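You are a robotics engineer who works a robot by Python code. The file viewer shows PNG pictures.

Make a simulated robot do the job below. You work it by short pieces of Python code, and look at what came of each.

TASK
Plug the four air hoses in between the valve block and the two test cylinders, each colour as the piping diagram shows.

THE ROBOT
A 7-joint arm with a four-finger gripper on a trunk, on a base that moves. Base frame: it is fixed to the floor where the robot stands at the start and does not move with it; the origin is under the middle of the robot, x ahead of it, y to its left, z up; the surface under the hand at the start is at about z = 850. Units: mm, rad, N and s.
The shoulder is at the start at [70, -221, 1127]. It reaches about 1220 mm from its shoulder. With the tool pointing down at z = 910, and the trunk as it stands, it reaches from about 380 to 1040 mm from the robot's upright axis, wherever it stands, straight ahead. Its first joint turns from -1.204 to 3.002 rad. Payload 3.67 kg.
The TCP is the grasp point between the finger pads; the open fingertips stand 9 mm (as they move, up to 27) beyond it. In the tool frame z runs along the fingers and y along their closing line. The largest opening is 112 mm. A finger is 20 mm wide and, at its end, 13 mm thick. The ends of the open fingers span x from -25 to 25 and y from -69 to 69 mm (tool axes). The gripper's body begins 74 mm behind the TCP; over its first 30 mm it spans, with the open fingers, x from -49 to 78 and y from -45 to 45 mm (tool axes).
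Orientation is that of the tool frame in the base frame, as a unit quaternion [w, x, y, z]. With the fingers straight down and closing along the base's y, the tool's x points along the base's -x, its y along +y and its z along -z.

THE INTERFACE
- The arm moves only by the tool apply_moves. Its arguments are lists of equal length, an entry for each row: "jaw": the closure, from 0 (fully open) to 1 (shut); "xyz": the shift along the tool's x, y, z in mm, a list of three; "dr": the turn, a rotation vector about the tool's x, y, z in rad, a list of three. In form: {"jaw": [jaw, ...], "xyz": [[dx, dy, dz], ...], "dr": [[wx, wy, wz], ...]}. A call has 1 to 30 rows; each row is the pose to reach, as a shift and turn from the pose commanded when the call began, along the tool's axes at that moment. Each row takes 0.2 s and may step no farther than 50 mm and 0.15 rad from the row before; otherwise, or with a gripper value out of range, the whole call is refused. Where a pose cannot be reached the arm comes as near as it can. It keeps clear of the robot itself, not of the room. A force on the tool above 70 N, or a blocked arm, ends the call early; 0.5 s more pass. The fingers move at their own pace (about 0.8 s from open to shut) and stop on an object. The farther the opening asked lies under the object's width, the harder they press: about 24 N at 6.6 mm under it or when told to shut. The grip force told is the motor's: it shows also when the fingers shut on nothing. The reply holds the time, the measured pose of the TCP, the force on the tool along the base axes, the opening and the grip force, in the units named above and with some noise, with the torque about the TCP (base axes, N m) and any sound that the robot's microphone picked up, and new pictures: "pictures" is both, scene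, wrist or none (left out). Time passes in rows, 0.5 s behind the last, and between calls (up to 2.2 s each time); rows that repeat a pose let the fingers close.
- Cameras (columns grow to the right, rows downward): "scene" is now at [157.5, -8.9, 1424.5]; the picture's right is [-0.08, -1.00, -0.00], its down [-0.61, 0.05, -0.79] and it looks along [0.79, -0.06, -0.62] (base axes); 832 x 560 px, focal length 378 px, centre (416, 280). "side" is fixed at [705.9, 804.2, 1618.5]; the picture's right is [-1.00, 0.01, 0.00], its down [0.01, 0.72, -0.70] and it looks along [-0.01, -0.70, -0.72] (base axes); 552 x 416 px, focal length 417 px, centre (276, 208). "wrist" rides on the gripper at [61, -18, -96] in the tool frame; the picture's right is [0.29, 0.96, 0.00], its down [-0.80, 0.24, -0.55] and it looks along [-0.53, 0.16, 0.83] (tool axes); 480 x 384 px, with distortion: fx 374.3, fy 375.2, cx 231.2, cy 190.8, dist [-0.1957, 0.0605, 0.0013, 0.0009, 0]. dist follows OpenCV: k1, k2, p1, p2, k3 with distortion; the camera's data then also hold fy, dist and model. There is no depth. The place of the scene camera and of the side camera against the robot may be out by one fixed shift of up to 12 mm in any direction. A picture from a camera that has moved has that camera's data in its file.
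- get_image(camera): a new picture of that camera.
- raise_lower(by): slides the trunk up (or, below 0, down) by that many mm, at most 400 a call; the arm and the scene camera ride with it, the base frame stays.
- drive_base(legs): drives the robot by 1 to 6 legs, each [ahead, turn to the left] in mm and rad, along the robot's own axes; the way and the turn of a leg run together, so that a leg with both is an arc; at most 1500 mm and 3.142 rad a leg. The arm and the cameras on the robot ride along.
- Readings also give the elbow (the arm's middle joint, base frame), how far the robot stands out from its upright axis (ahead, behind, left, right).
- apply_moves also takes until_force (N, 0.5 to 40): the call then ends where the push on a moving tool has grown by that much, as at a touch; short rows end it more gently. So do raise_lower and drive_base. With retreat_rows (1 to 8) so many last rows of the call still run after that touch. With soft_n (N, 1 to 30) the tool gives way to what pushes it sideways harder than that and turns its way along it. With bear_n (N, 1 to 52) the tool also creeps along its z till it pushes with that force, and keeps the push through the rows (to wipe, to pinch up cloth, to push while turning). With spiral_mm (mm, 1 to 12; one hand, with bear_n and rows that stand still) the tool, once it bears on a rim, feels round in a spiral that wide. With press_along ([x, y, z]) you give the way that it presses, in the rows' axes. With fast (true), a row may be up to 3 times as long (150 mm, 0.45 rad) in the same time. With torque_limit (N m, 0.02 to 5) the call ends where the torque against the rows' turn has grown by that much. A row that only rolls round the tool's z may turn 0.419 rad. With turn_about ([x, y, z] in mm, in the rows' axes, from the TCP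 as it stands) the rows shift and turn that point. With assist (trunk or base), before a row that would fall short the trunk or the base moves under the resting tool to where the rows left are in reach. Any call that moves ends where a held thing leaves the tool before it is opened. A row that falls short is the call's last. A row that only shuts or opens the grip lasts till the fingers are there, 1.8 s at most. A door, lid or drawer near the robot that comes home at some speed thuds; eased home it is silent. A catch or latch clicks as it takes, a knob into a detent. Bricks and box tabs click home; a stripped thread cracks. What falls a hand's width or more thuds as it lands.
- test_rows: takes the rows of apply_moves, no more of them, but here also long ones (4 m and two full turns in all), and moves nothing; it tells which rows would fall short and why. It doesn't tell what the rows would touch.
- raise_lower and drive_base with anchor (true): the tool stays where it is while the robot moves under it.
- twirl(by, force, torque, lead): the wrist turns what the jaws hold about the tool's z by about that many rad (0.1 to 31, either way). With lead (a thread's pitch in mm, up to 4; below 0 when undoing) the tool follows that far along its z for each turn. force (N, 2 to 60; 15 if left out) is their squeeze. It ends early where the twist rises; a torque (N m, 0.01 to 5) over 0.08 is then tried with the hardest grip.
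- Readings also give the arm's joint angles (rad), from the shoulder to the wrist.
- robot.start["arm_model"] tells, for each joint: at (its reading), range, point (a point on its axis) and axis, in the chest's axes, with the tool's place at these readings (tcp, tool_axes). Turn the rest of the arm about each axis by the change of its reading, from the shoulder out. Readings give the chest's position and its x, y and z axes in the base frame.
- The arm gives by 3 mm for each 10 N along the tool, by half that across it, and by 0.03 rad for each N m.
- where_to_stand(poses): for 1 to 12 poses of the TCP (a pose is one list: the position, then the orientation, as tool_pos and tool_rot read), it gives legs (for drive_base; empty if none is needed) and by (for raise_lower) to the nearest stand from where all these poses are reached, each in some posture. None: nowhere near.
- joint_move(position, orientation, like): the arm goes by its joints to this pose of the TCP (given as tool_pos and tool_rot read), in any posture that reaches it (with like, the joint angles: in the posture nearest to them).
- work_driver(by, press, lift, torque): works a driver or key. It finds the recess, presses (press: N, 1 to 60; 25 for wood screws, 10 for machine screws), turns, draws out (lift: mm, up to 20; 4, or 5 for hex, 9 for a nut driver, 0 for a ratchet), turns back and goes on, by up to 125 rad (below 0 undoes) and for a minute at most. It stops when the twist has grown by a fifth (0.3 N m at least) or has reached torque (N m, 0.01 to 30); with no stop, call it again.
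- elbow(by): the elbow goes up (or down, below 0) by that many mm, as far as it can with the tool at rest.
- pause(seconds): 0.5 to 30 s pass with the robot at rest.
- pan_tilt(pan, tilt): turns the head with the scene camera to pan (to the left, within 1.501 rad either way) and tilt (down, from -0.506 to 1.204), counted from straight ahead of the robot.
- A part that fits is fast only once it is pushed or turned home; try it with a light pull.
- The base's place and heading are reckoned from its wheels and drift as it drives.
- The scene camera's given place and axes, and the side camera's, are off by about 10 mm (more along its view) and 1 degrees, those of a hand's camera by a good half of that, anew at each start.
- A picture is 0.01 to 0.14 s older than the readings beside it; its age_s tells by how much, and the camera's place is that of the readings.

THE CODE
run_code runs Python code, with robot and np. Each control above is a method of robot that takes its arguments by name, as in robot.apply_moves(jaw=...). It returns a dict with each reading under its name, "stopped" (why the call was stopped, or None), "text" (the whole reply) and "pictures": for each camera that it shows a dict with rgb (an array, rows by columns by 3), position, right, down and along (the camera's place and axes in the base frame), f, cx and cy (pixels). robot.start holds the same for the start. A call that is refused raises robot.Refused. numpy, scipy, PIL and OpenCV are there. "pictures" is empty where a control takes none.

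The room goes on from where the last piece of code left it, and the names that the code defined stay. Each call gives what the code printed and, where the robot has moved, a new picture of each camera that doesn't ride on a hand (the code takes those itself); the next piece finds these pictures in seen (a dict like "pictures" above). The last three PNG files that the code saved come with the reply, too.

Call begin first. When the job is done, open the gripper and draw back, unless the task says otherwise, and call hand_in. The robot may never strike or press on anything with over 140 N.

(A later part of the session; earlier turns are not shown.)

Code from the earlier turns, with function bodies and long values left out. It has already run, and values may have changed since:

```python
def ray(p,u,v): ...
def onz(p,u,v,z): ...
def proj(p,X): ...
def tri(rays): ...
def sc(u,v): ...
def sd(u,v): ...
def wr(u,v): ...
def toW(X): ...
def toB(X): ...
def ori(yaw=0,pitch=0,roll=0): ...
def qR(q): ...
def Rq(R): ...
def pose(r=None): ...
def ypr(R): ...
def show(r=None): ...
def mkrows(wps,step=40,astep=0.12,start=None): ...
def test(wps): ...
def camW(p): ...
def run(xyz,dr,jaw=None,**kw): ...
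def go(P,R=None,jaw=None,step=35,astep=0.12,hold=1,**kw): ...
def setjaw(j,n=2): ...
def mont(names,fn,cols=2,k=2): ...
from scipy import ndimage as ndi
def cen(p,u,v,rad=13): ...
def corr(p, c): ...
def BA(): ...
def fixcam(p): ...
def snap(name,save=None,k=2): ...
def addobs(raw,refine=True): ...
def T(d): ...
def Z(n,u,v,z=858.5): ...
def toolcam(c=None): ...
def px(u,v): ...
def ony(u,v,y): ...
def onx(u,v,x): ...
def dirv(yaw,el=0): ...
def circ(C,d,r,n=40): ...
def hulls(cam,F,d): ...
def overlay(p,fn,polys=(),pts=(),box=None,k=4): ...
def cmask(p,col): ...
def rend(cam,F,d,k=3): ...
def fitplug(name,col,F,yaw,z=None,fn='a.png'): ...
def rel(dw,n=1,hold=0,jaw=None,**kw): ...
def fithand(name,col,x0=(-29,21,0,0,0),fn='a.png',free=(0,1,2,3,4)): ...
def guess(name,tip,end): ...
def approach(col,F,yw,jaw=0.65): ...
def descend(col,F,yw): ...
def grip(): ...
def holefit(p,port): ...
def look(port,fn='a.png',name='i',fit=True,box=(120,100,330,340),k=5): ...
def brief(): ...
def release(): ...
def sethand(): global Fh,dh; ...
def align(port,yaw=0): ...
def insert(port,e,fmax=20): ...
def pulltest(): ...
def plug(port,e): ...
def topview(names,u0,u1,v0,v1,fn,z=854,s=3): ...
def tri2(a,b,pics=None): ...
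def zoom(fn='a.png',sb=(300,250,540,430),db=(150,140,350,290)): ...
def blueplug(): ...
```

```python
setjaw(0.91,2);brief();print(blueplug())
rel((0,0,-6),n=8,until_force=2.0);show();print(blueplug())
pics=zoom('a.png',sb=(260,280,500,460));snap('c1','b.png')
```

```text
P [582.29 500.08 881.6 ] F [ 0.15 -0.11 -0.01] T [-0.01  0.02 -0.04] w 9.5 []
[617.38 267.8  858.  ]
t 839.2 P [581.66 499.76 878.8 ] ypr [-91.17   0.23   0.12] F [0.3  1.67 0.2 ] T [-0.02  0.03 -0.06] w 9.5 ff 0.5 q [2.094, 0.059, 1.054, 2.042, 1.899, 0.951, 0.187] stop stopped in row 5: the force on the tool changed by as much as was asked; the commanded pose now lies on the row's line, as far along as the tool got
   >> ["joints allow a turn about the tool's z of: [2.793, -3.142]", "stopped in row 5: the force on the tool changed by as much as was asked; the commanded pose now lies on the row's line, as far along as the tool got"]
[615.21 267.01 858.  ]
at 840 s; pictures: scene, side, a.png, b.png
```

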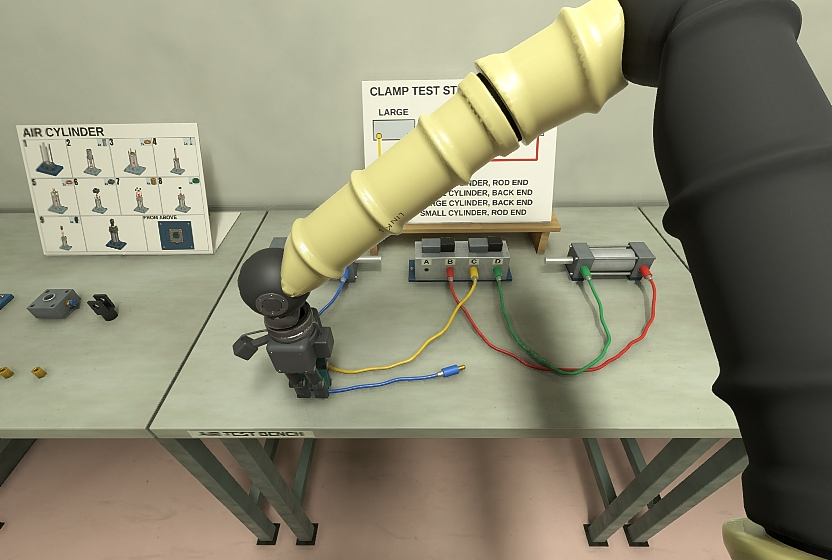

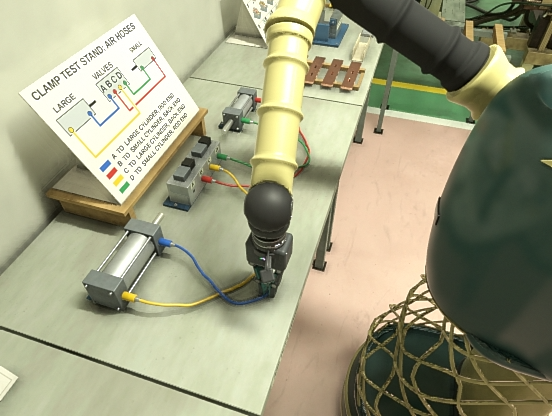

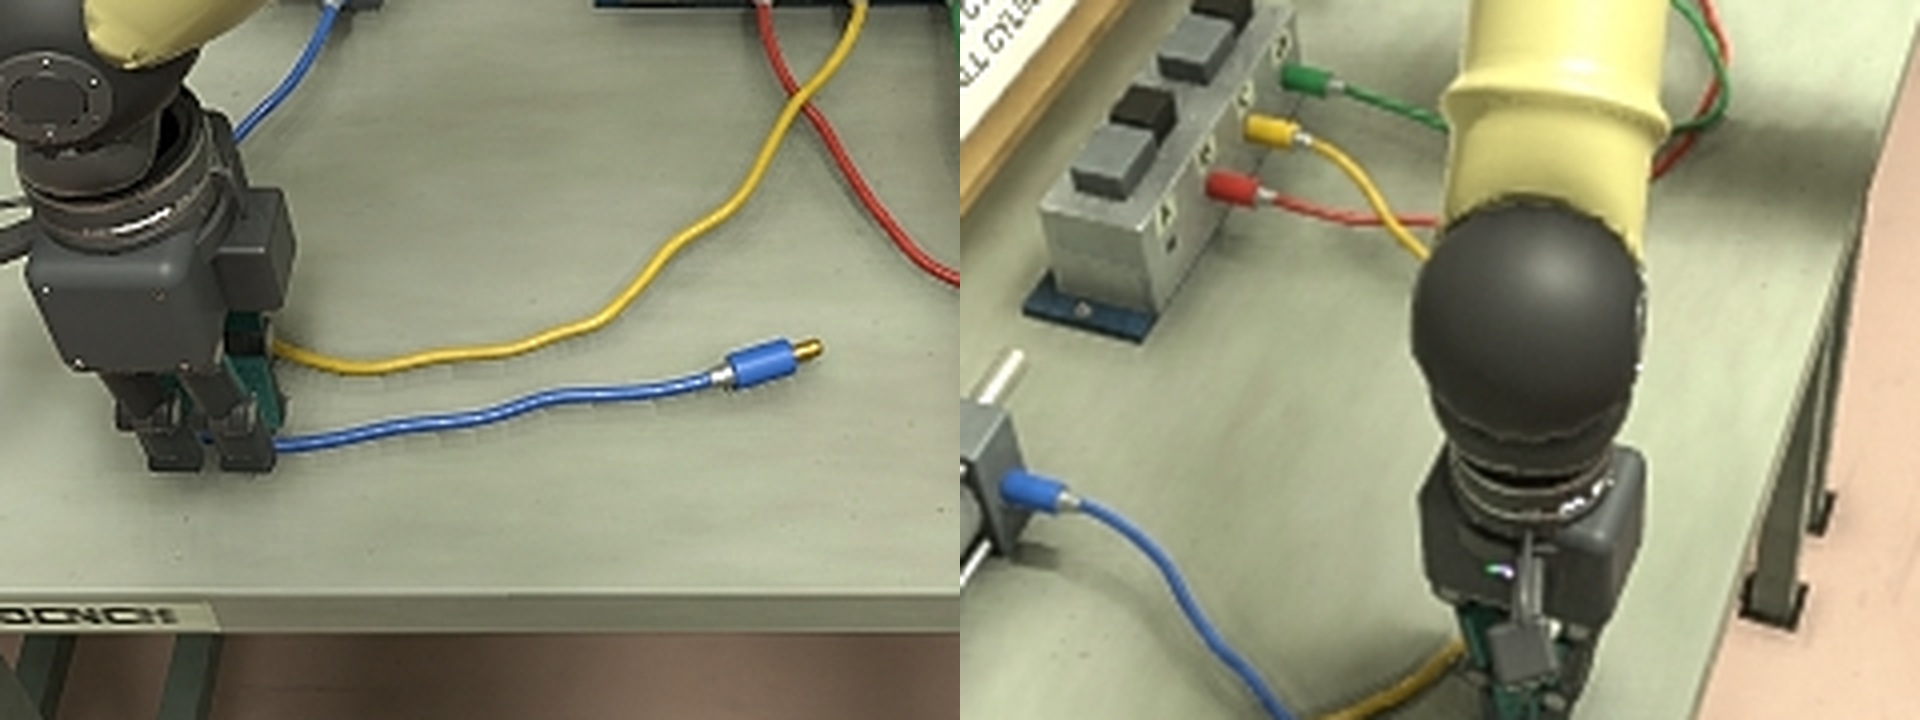

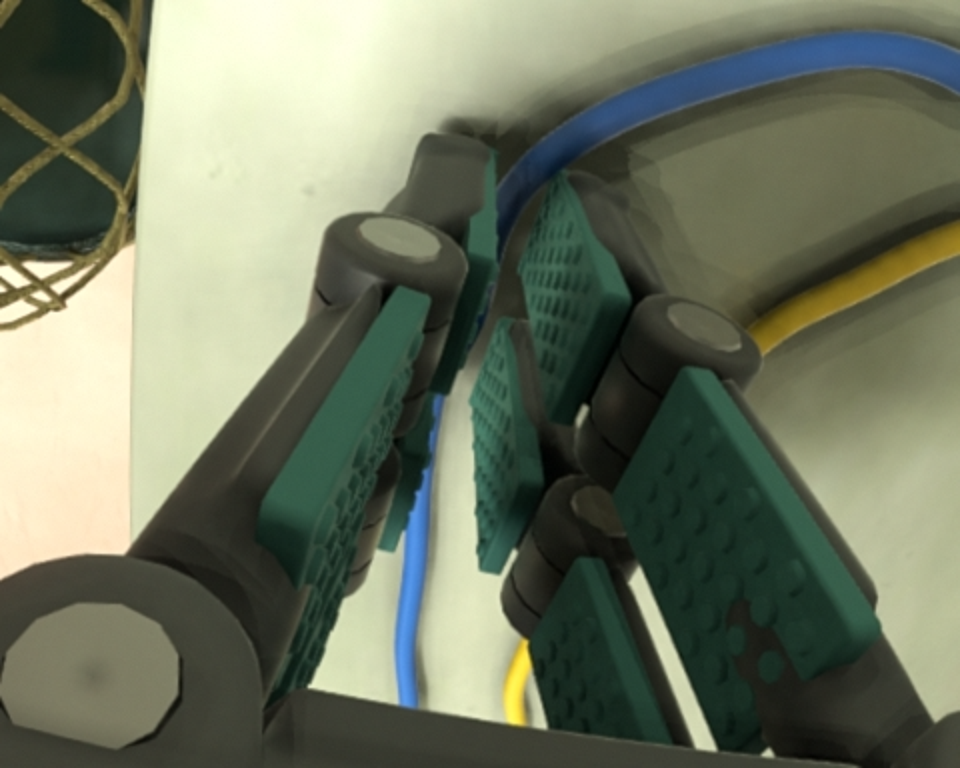

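```python
go((584.5,498,878.8),ori(-90,0),jaw=0.86,step=2,astep=0.02);brief();print(blueplug())
for v,u,yw in [(478,585,-89),(458,585,-88)]:
    go((u,v,878.8),ori(yw,0),step=4,astep=0.02);brief();print(blueplug())
pics=zoom('a.png',sb=(260,280,500,460));snap('c1','b.png')
```

```text
P [584.56 498.92 880.2 ] F [-0.47  0.16  0.1 ] T [-0.02 -0.01 -0.02] w 15.5 []
[607.99 264.11 858.  ]
P [584.98 477.51 878.3 ] F [-0.29 -0.09  0.4 ] T [ 0.01 -0.01  0.  ] w 15.5 []
[562.75 245.43 858.  ]
P [585.53 456.66 878.7 ] F [0.32 0.31 0.3 ] T [-0.01  0.03 -0.01] w 15.5 []
[534.25 233.58 858.  ]
at 844 s; pictures: scene, side, a.png, b.png
```

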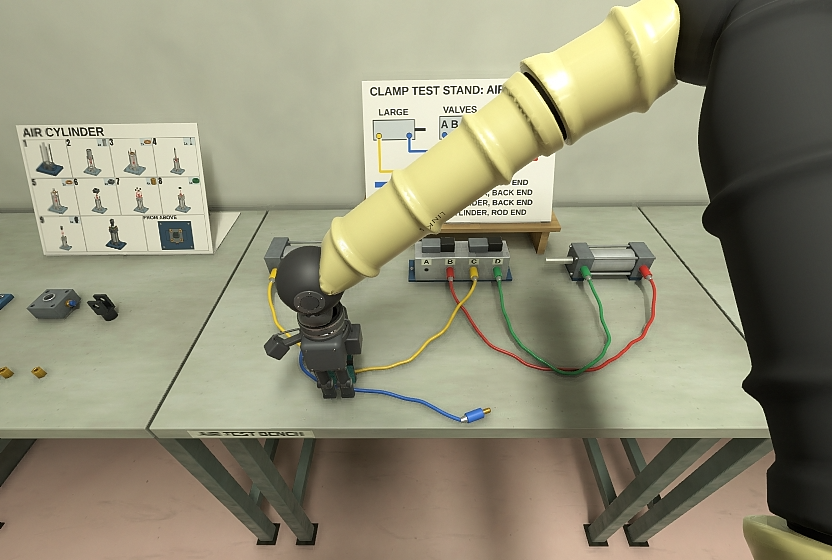

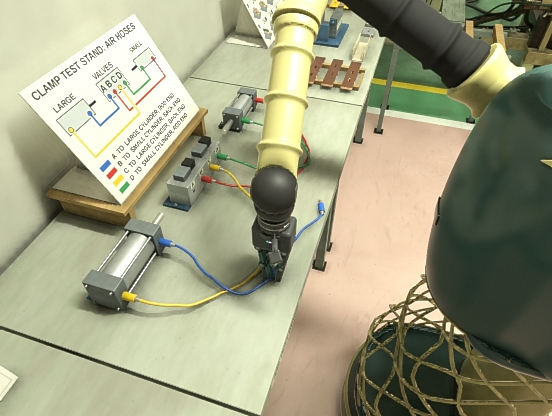

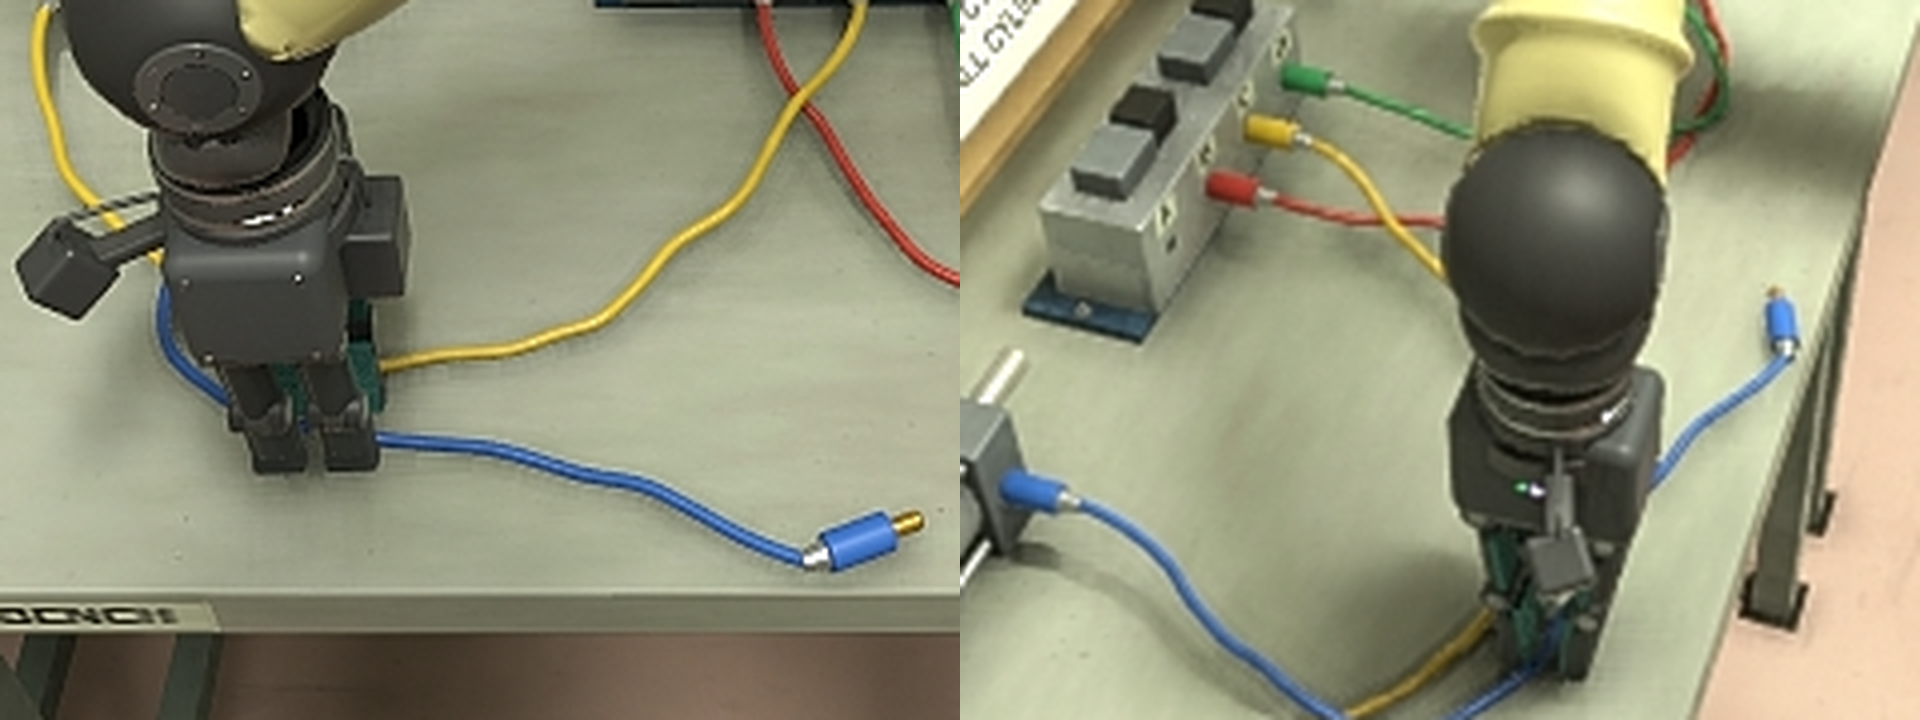

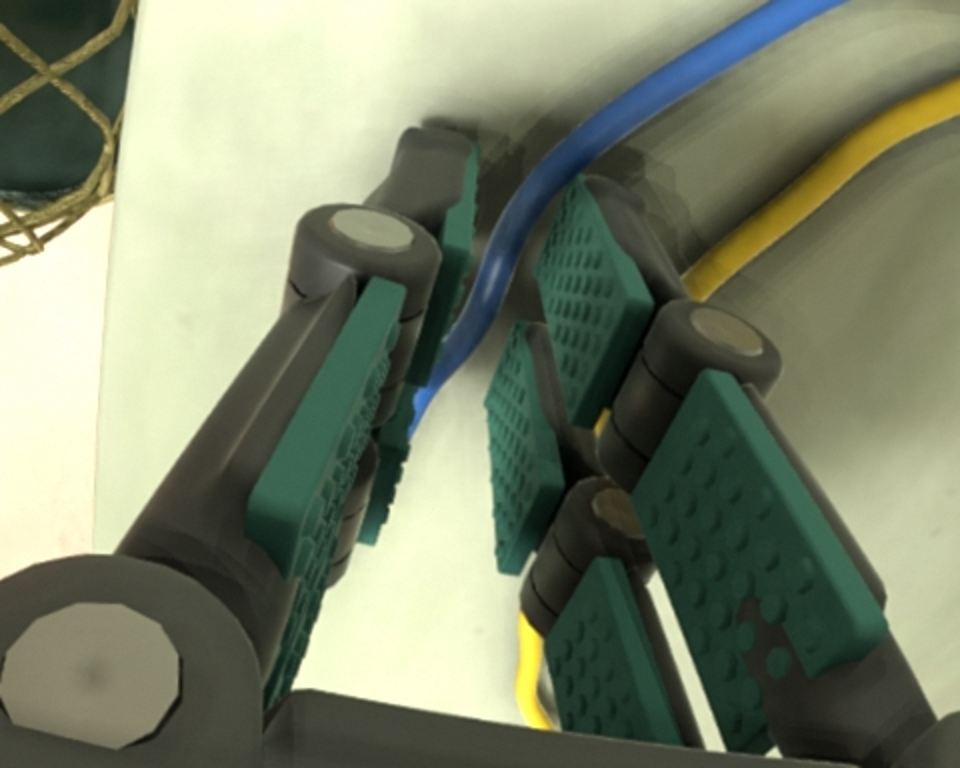

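```python
for yw in (-81,-74,-68):
    go((585,457,878.8),ori(yw,0),step=4,astep=0.02);brief();print(blueplug())
pics=zoom('a.png',sb=(280,280,520,460));snap('c1','b.png')
```

```text
P [584.08 456.93 878.1 ] F [0.16 0.16 0.3 ] T [-0.04 -0.01 -0.02] w 15.8 []
[537.68 234.96 858.  ]
P [585.73 457.04 879.3 ] F [-0.44  0.38 -0.7 ] T [-0.01 -0.   -0.01] w 15.8 []
[626.41 224.39 858.  ]
P [587.   457.34 878.5 ] F [ 0.54 -0.04  1.2 ] T [-0.01  0.01 -0.01] w 15.8 []
[673.14 239.44 858.  ]
at 851 s; pictures: scene, side, a.png, b.png
```

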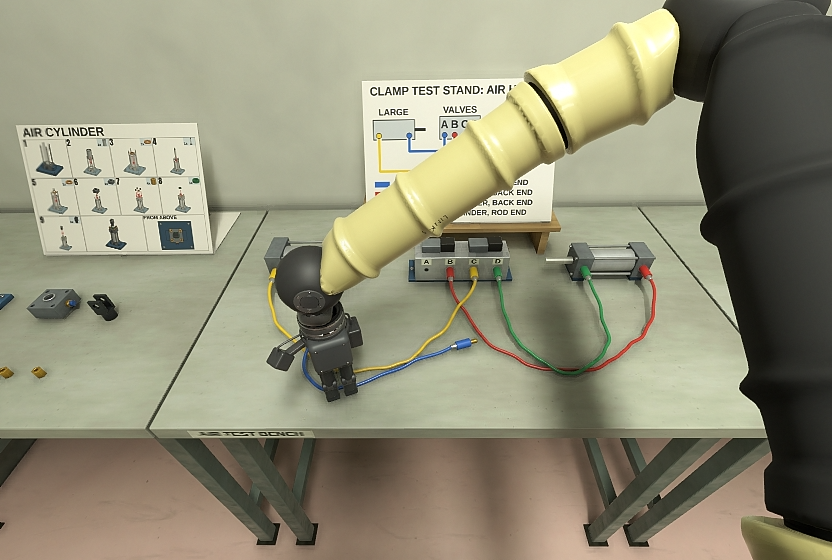

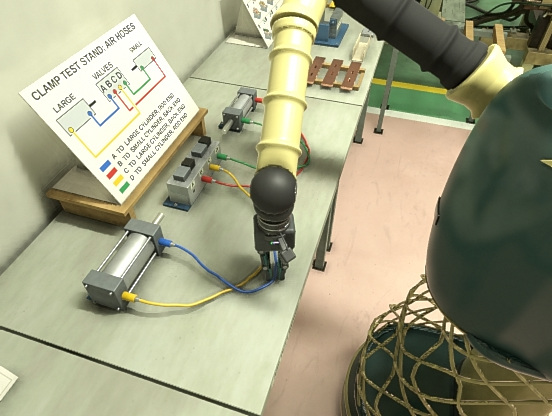

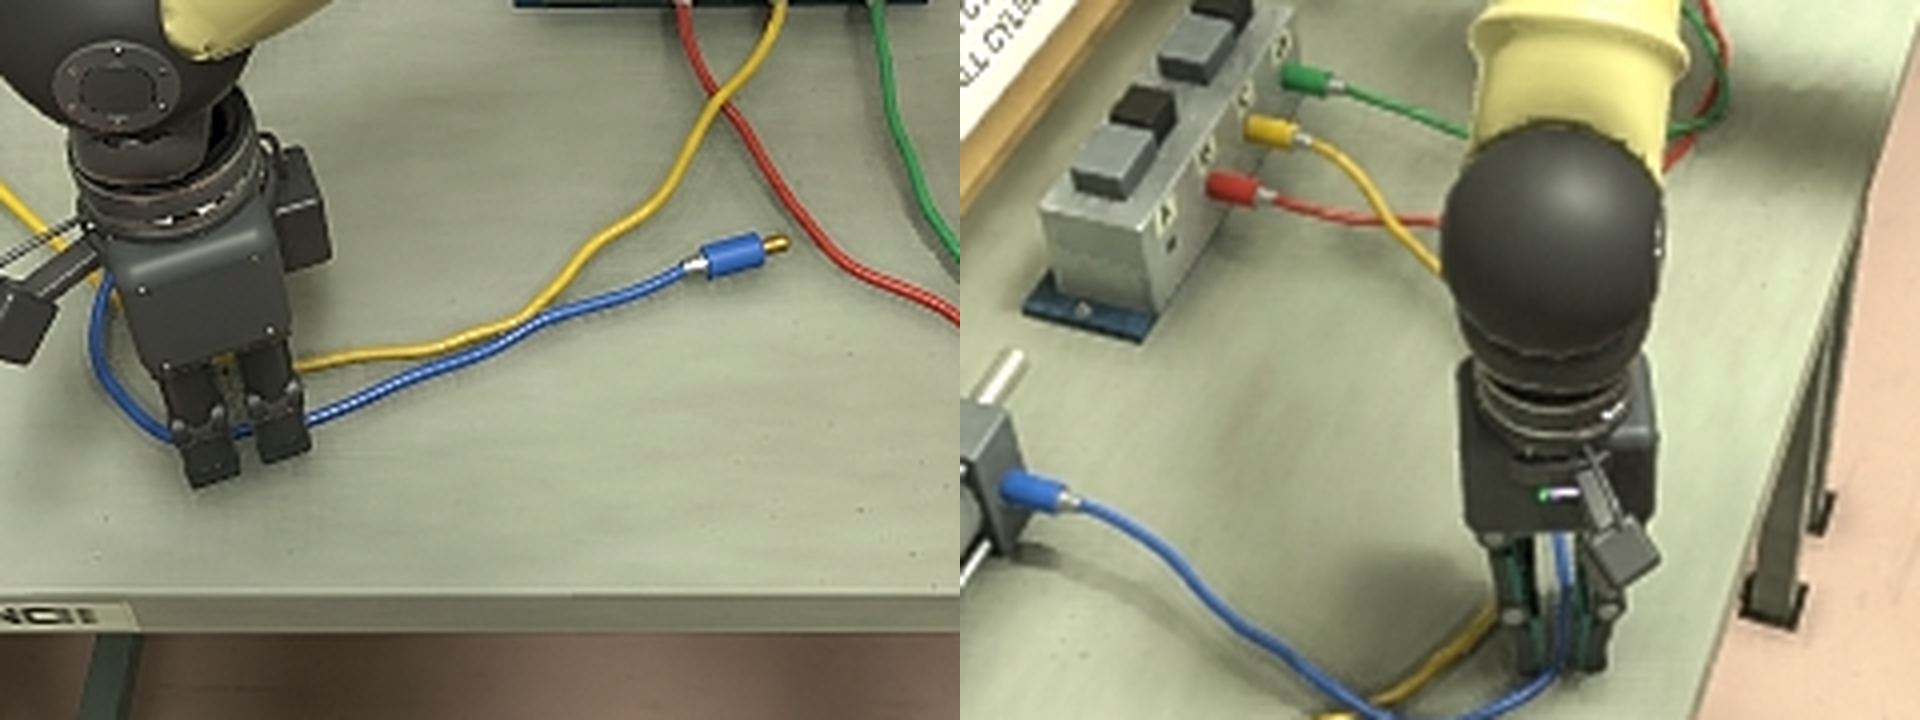

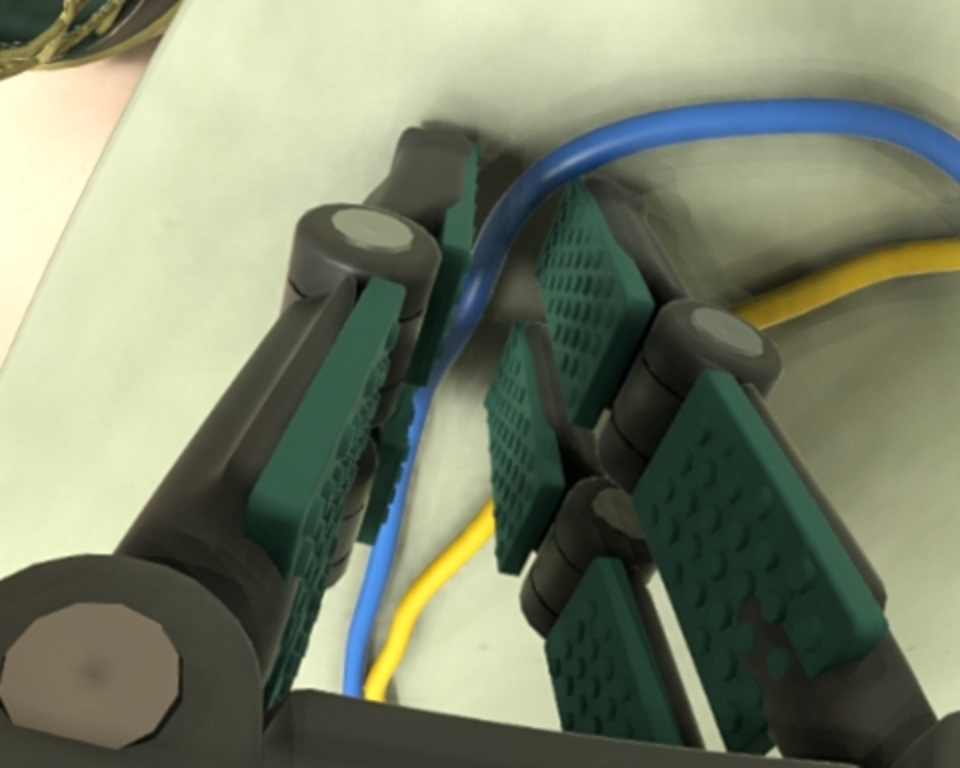

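```python
yw=-71.;u=586.;v=457.
def slide(n,du=0,dv=-10,ut=635):
    global yw,u,v
    for i in range(n):
        u+=du;v+=dv
        go((u,v,878.8),ori(yw,0),step=4,astep=0.02);f=brief();b=blueplug();print('   yaw',yw,'plug',b,'dist',None if b is None else np.hypot(b[0]-u,b[1]-v))
        if b is None or b[0]<565 or np.linalg.norm(f)>4: print('halt');break
        yw+=float(np.clip((ut-b[0])*0.08,-2.5,4))
slide(5)
pics=zoom('a.png',sb=(300,280,540,460));snap('c1','b.png')
```

```text
P [585.2  446.99 879.7 ] F [-0.24  1.08 -0.7 ] T [ 0.01  0.03 -0.01] w 15.8 []
   yaw -71.0 plug [687.35 242.37 858.  ] dist 228.35317639162128
P [584.83 436.78 878.  ] F [0.  0.  0.1] T [ 0.01  0.03 -0.01] w 15.7 []
   yaw -73.5 plug None dist None
halt
at 853 s; pictures: scene, side, a.png, b.png
```

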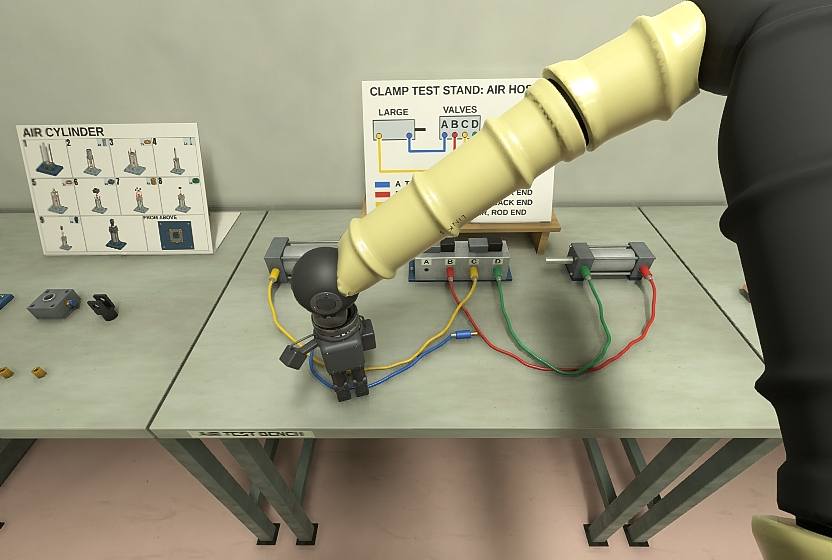

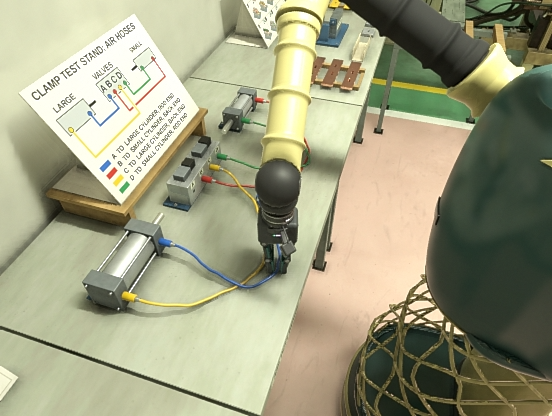

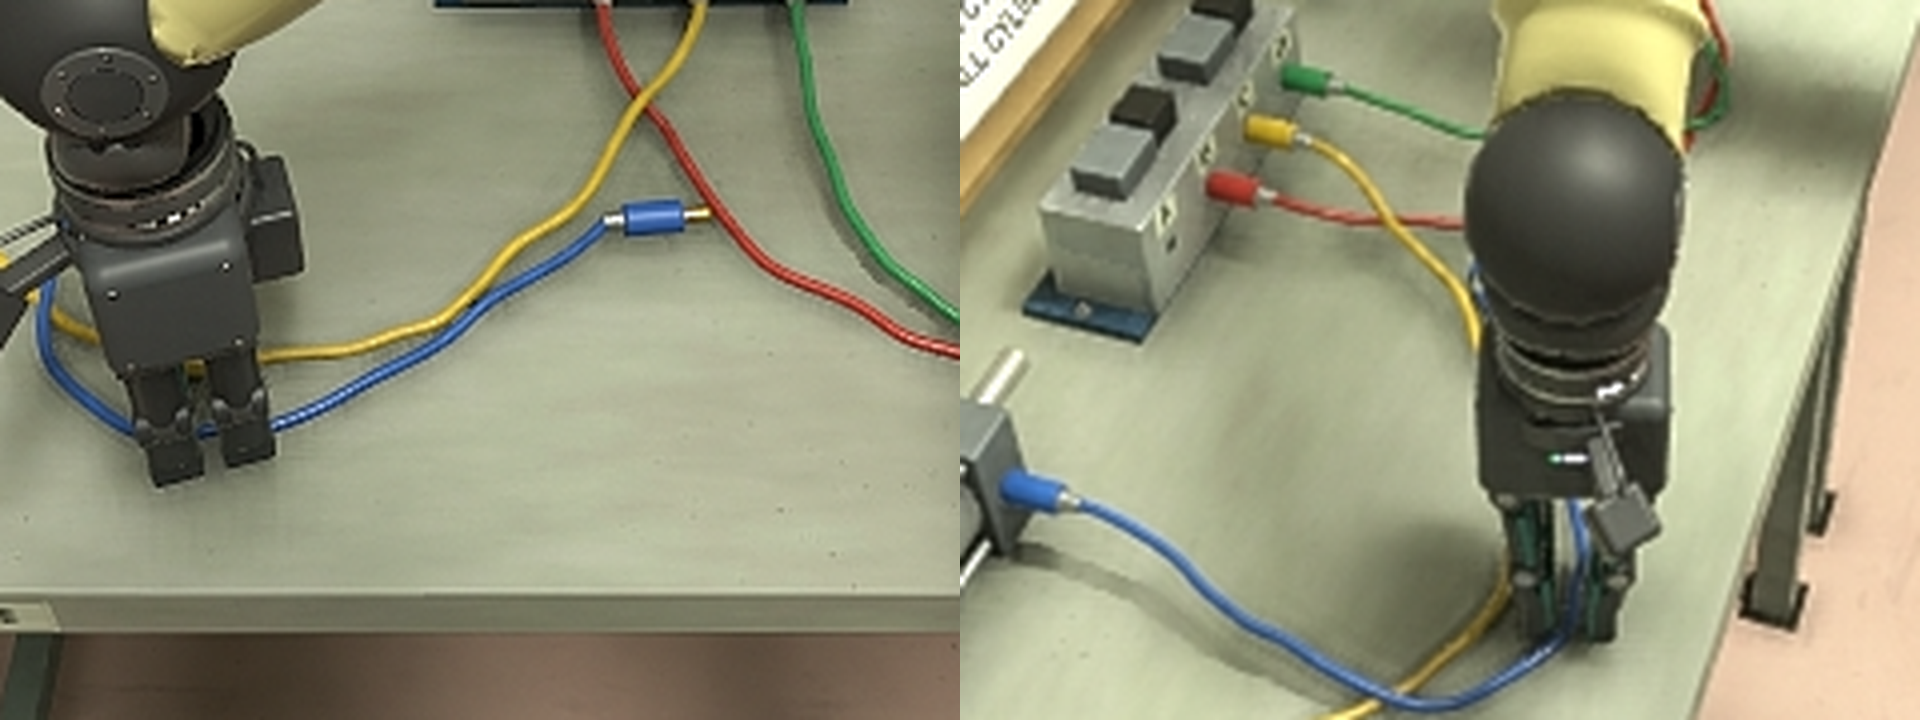

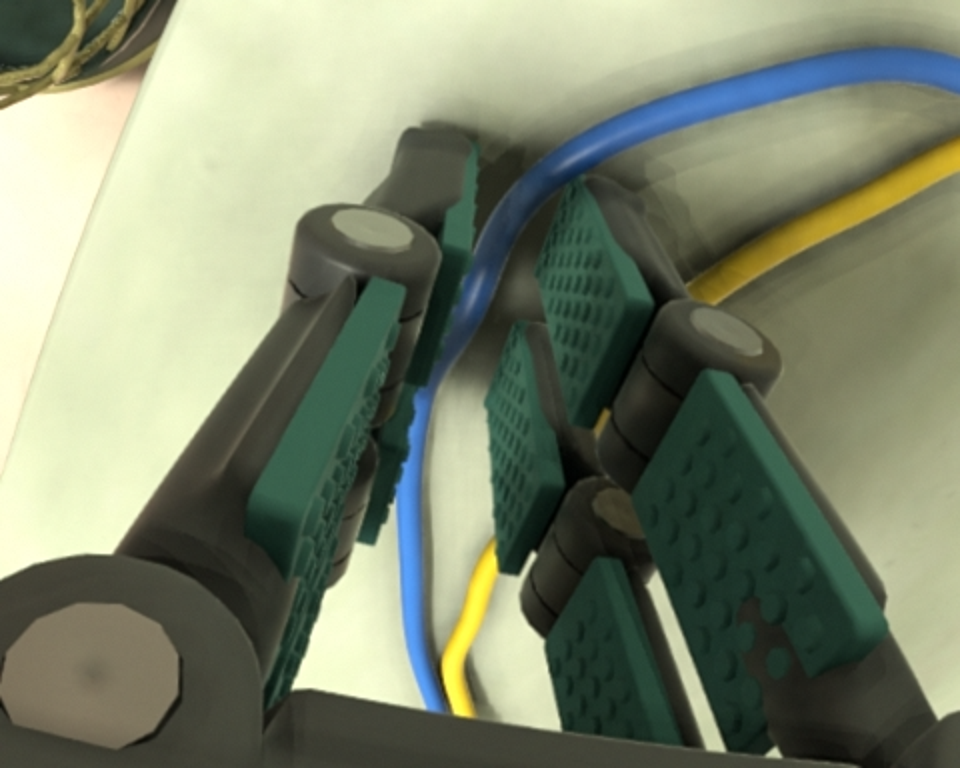

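```python
def blueplug():
    p=robot.get_image(camera='scene')['pictures']['scene'];m,_=cmask(p,'blue');m[:300]=0;m[:,:390]=0;m[:,640:]=0
    m=ndi.binary_opening(m,np.ones((5,5)))
    if m.sum()==0: return None
    y,x=ndi.center_of_mass(m);return onz(camW(p),x,y,858)+[10,0,0]
print(blueplug())
for yw,u,v in [(-78,582,434),(-83,579,431),(-87,577,428)]:
    go((u,v,878.8),ori(yw,0),step=3,astep=0.02);f=brief();b=blueplug();print('   yaw',yw,'plug',b,np.hypot(b[0]-u,b[1]-v))
    if b[0]<645: break
pics=zoom('a.png',sb=(300,280,540,460));snap('c1','b.png')
```

```text
None
P [582.38 434.93 879.1 ] F [ 0.1   0.03 -0.3 ] T [ 0.01 -0.01 -0.01] w 15.7 []
Traceback (most recent call last):
  File "code89", line 8, in <module>
    go((u,v,878.8),ori(yw,0),step=3,astep=0.02);f=brief();b=blueplug();print('   yaw',yw,'plug',b,np.hypot(b[0]-u,b[1]-v))
                                                                                                           ~^^^
TypeError: 'NoneType' object is not subscriptable
at 854 s; pictures: scene, side
```

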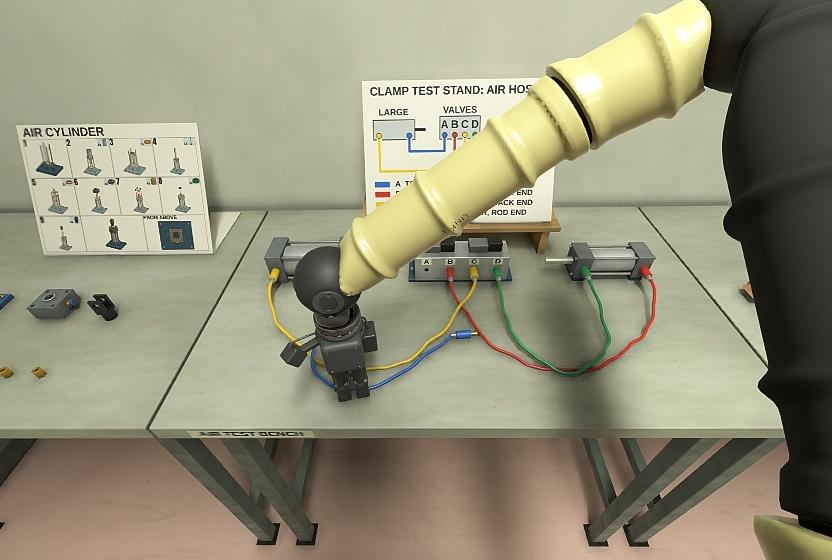

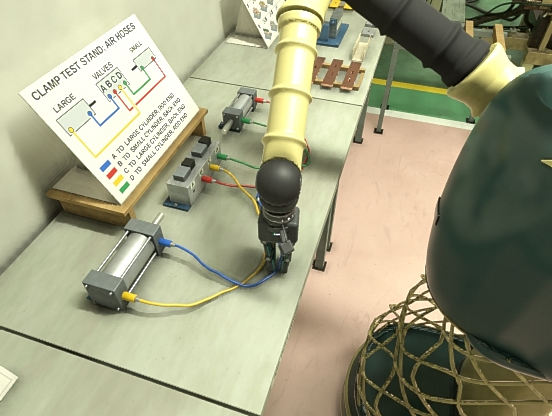

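```python
def blueplug():
    p=robot.get_image(camera='scene')['pictures']['scene'];a=p['rgb'].astype(float)
    m=((a[...,2]-a[...,0])>35)&((a[...,2]-a[...,1])>15);m[:300]=0;m[:,:380]=0;m[:,640:]=0
    g=ndi.gaussian_filter(m.astype(float),3.5)
    if g.max()<0.4: return None
    y,x=ndi.center_of_mass(g*(g>0.9*g.max()));return onz(camW(p),x,y,858)+[10,0,0]
print(blueplug())
for yw,u,v in [(-82,579,432),(-86,577,430)]:
    go((u,v,878.8),ori(yw,0),step=3,astep=0.02);f=brief();b=blueplug();print('   yaw',yw,'plug',b,np.hypot(b[0]-u,b[1]-v))
    if b[0]<655: break
pics=zoom('a.png',sb=(300,280,540,460));snap('c1','b.png')
```

```text
[696.05 237.62 858.  ]
P [580.2  430.96 878.7 ] F [-0.15  0.48  0.5 ] T [-0.01  0.01 -0.02] w 15.7 []
   yaw -82 plug [695.88 237.68 858.  ] 226.76680548304356
P [575.24 431.35 879.1 ] F [-0.09  0.29  0.8 ] T [-0.    0.01 -0.01] w 15.7 []
   yaw -86 plug [695.83 237.66 858.  ] 226.08391558291837
at 857 s; pictures: scene, side, a.png, b.png
```

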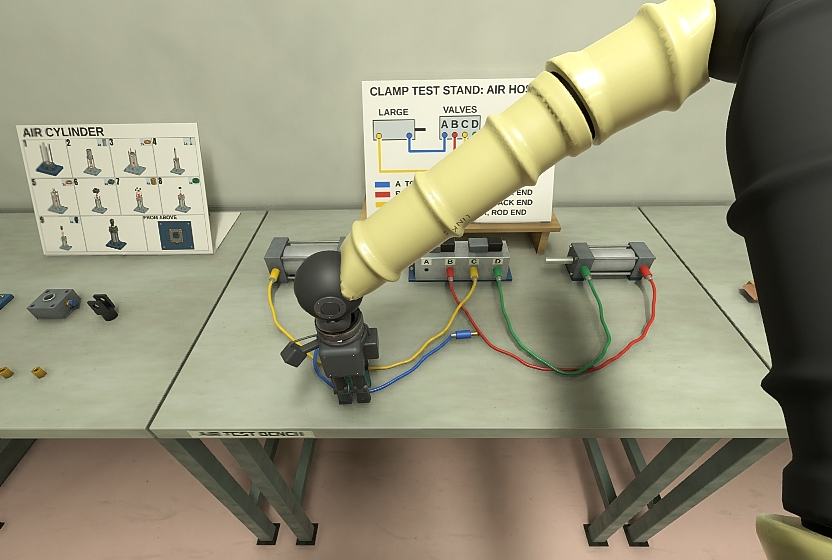

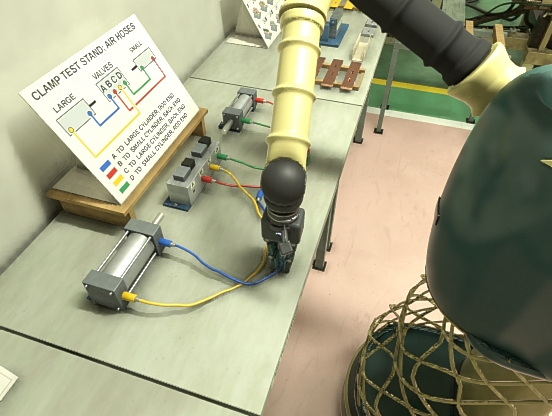

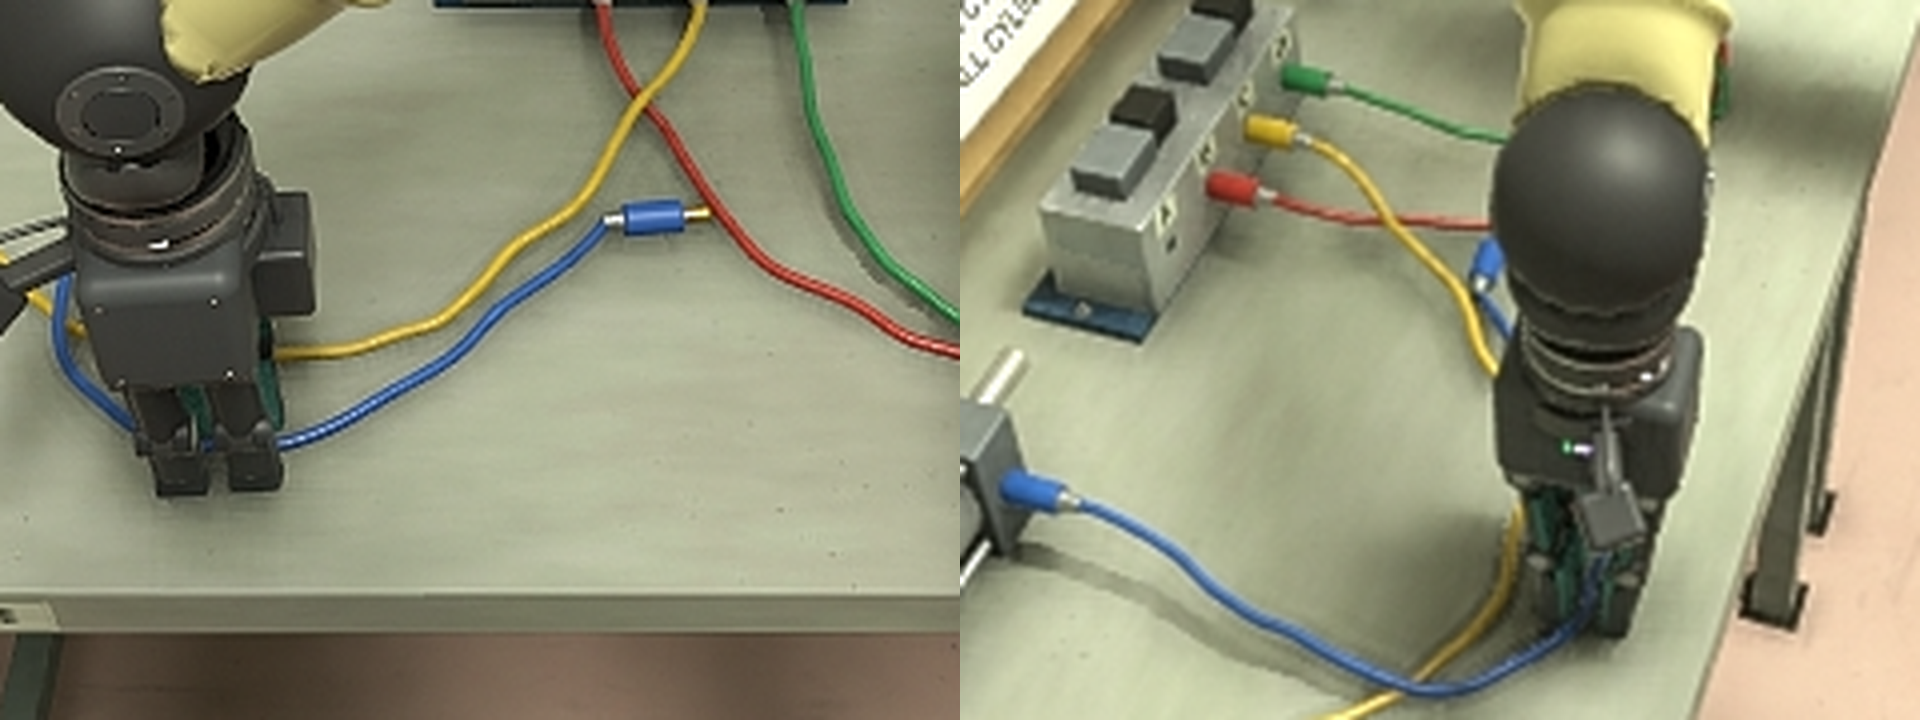

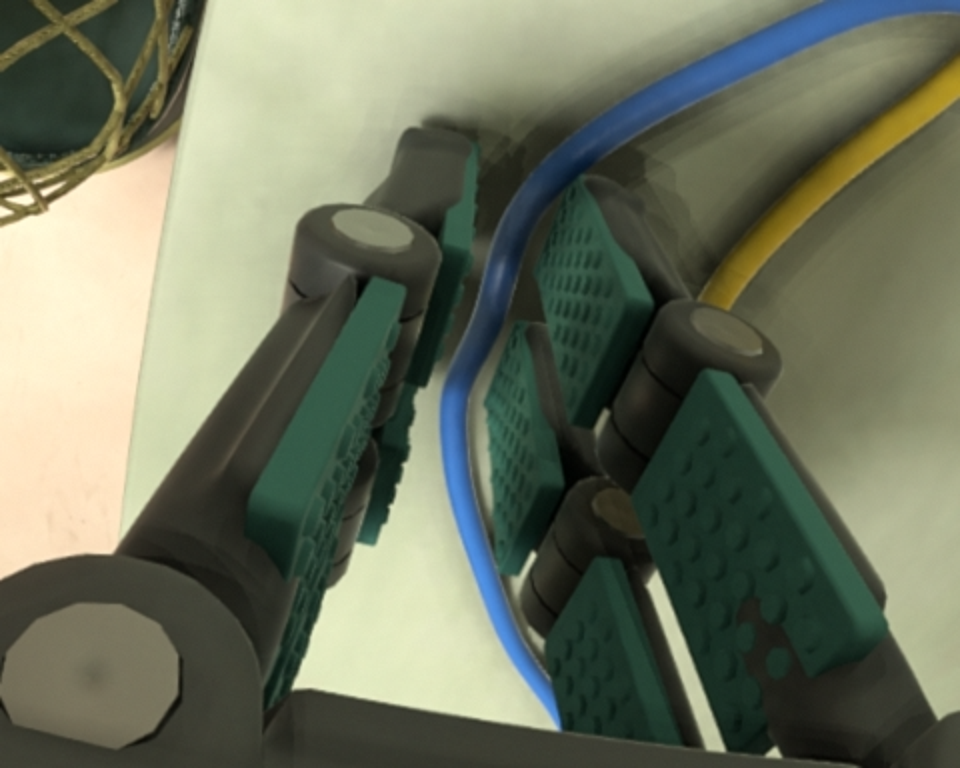

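```python
go((577,430,878.8),ori(-82,0),jaw=0.79,step=3,astep=0.02);brief();print(blueplug())
ps=robot.get_image(camera='scene')['pictures']['scene']
def curve(p,col,x0,x1,y0=300,y1=430,z=854):
    a=p['rgb'].astype(float)
    m={'blue':(a[...,2]-a[...,0]>25)&(a[...,2]-a[...,1]>10),'yellow':(a[...,0]-a[...,2]>70)&(a[...,1]-a[...,2]>55),'red':(a[...,0]-a[...,1]>50)}[col]
    out=[]
    for x in range(x0,x1,6):
        ys=np.nonzero(m[y0:y1,x])[0]
        if len(ys): out.append(onz(camW(p),x,y0+ys.mean(),z)[:2]+[10,0])
    return np.array(out)
for c in('blue','yellow','red'): print(c,np.round(curve(ps,c,372,500,y0=290)).tolist())
snap('c1','b.png');topview(['c1'],520,760,200,520,'a.png',z=854,s=3)
```

```text
P [577.3  429.19 877.7 ] F [-0.25  0.13 -1.  ] T [-0.02 -0.01 -0.02] w 23.8 []
[695.91 237.91 858.  ]
blue [[581.0, 399.0], [583.0, 389.0], [586.0, 379.0], [593.0, 369.0], [600.0, 359.0], [606.0, 349.0], [613.0, 339.0], [621.0, 329.0], [633.0, 319.0], [646.0, 308.0], [657.0, 297.0], [666.0, 286.0], [677.0, 274.0], [691.0, 262.0], [698.0, 250.0], [698.0, 239.0], [700.0, 228.0]]
yellow [[623.0, 402.0], [624.0, 392.0], [625.0, 381.0], [627.0, 371.0], [632.0, 361.0], [635.0, 350.0], [639.0, 340.0], [648.0, 329.0], [660.0, 318.0], [676.0, 307.0], [688.0, 296.0], [696.0, 284.0], [708.0, 272.0], [728.0, 260.0], [757.0, 246.0], [779.0, 232.0], [801.0, 218.0]]
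red [[792.0, 243.0], [768.0, 233.0], [748.0, 223.0], [723.0, 214.0], [701.0, 205.0], [684.0, 196.0], [672.0, 186.0], [664.0, 176.0]]
at 859 s; pictures: scene, side, b.png, a.png
```

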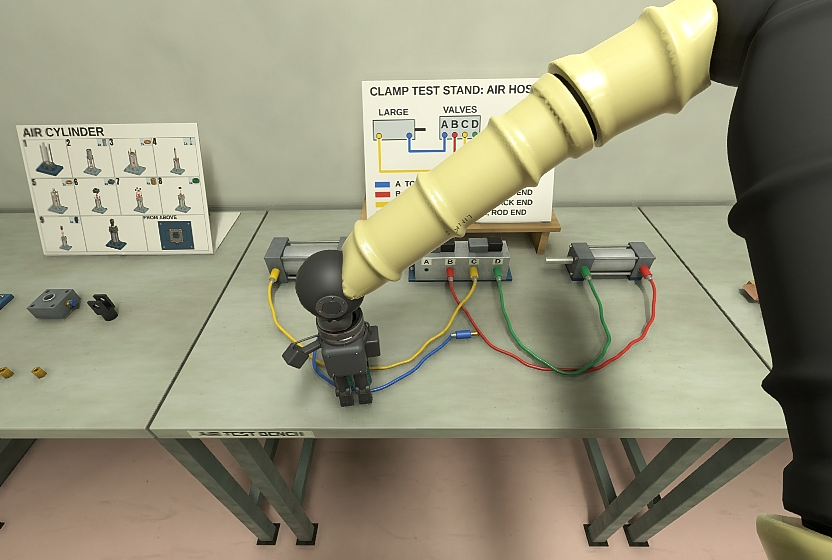

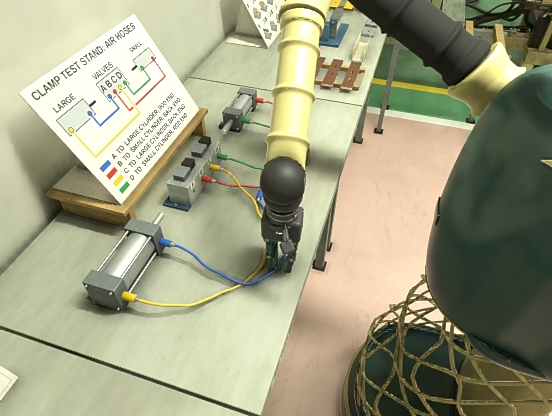

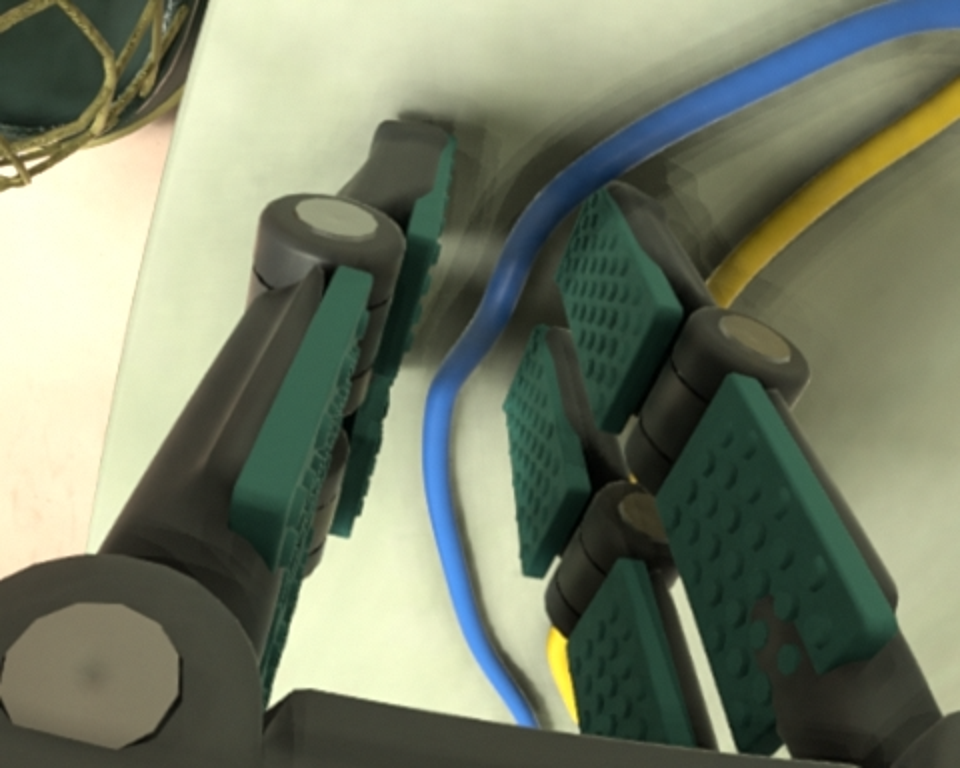

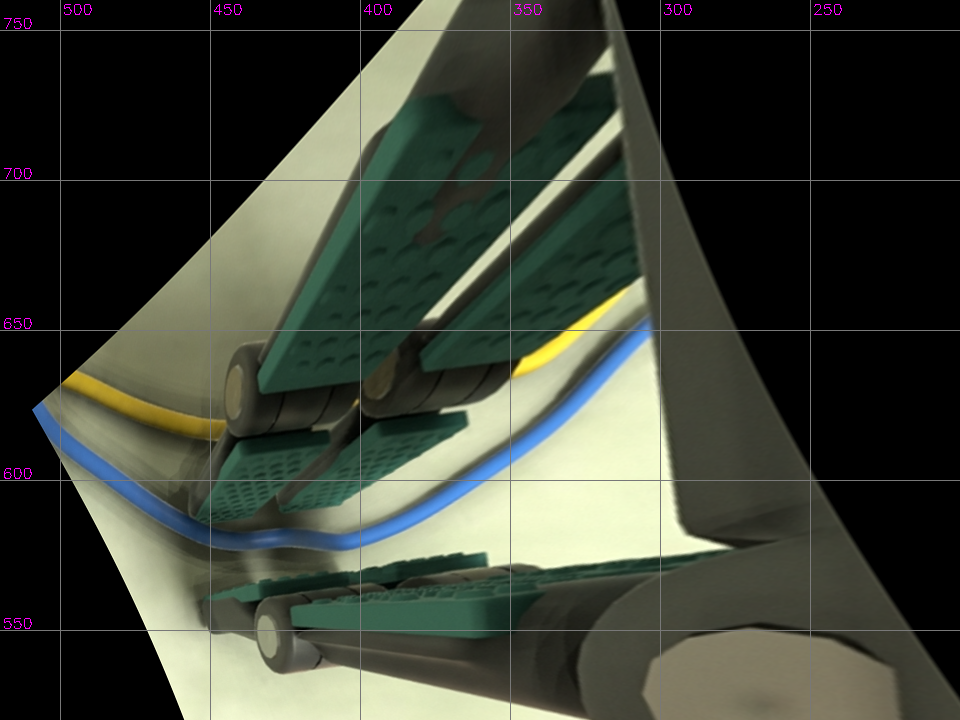

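```python
for u,v,yw in [(579.5,405,-78),(586.5,380,-68),(599,357,-58),(614,336,-51)]:
    go((u,v,878.6),ori(yw,0),step=5,astep=0.035);f=brief();b=blueplug();print('   yaw',yw,'plug',b)
    if b is None or np.hypot(b[0]-696,b[1]-238)>12 or np.linalg.norm(f)>3: print('halt');break
pics=zoom('a.png',sb=(330,270,570,450));snap('c1','b.png');topview(['c1'],540,780,180,440,'c.png',z=854,s=3)
```

```text
P [580.17 404.46 879.2 ] F [-0.16 -0.47  0.  ] T [0.   0.03 0.01] w 23.8 []
   yaw -78 plug [696.05 237.38 858.  ]
P [585.59 379.62 878.3 ] F [-0.66  0.42 -0.1 ] T [ 0.03 -0.01 -0.03] w 23.8 []
   yaw -68 plug [695.98 237.36 858.  ]
P [600.08 357.62 879.  ] F [ 0.6  -0.54 -0.2 ] T [0.   0.02 0.  ] w 23.8 []
   yaw -58 plug [696.18 237.33 858.  ]
P [612.74 336.39 880.1 ] F [ 0.01  0.95 -0.2 ] T [-0.01  0.02  0.02] w 23.8 []
   yaw -51 plug [691.83 229.21 858.  ]
at 866 s; pictures: scene, side, a.png, b.png, c.png
```

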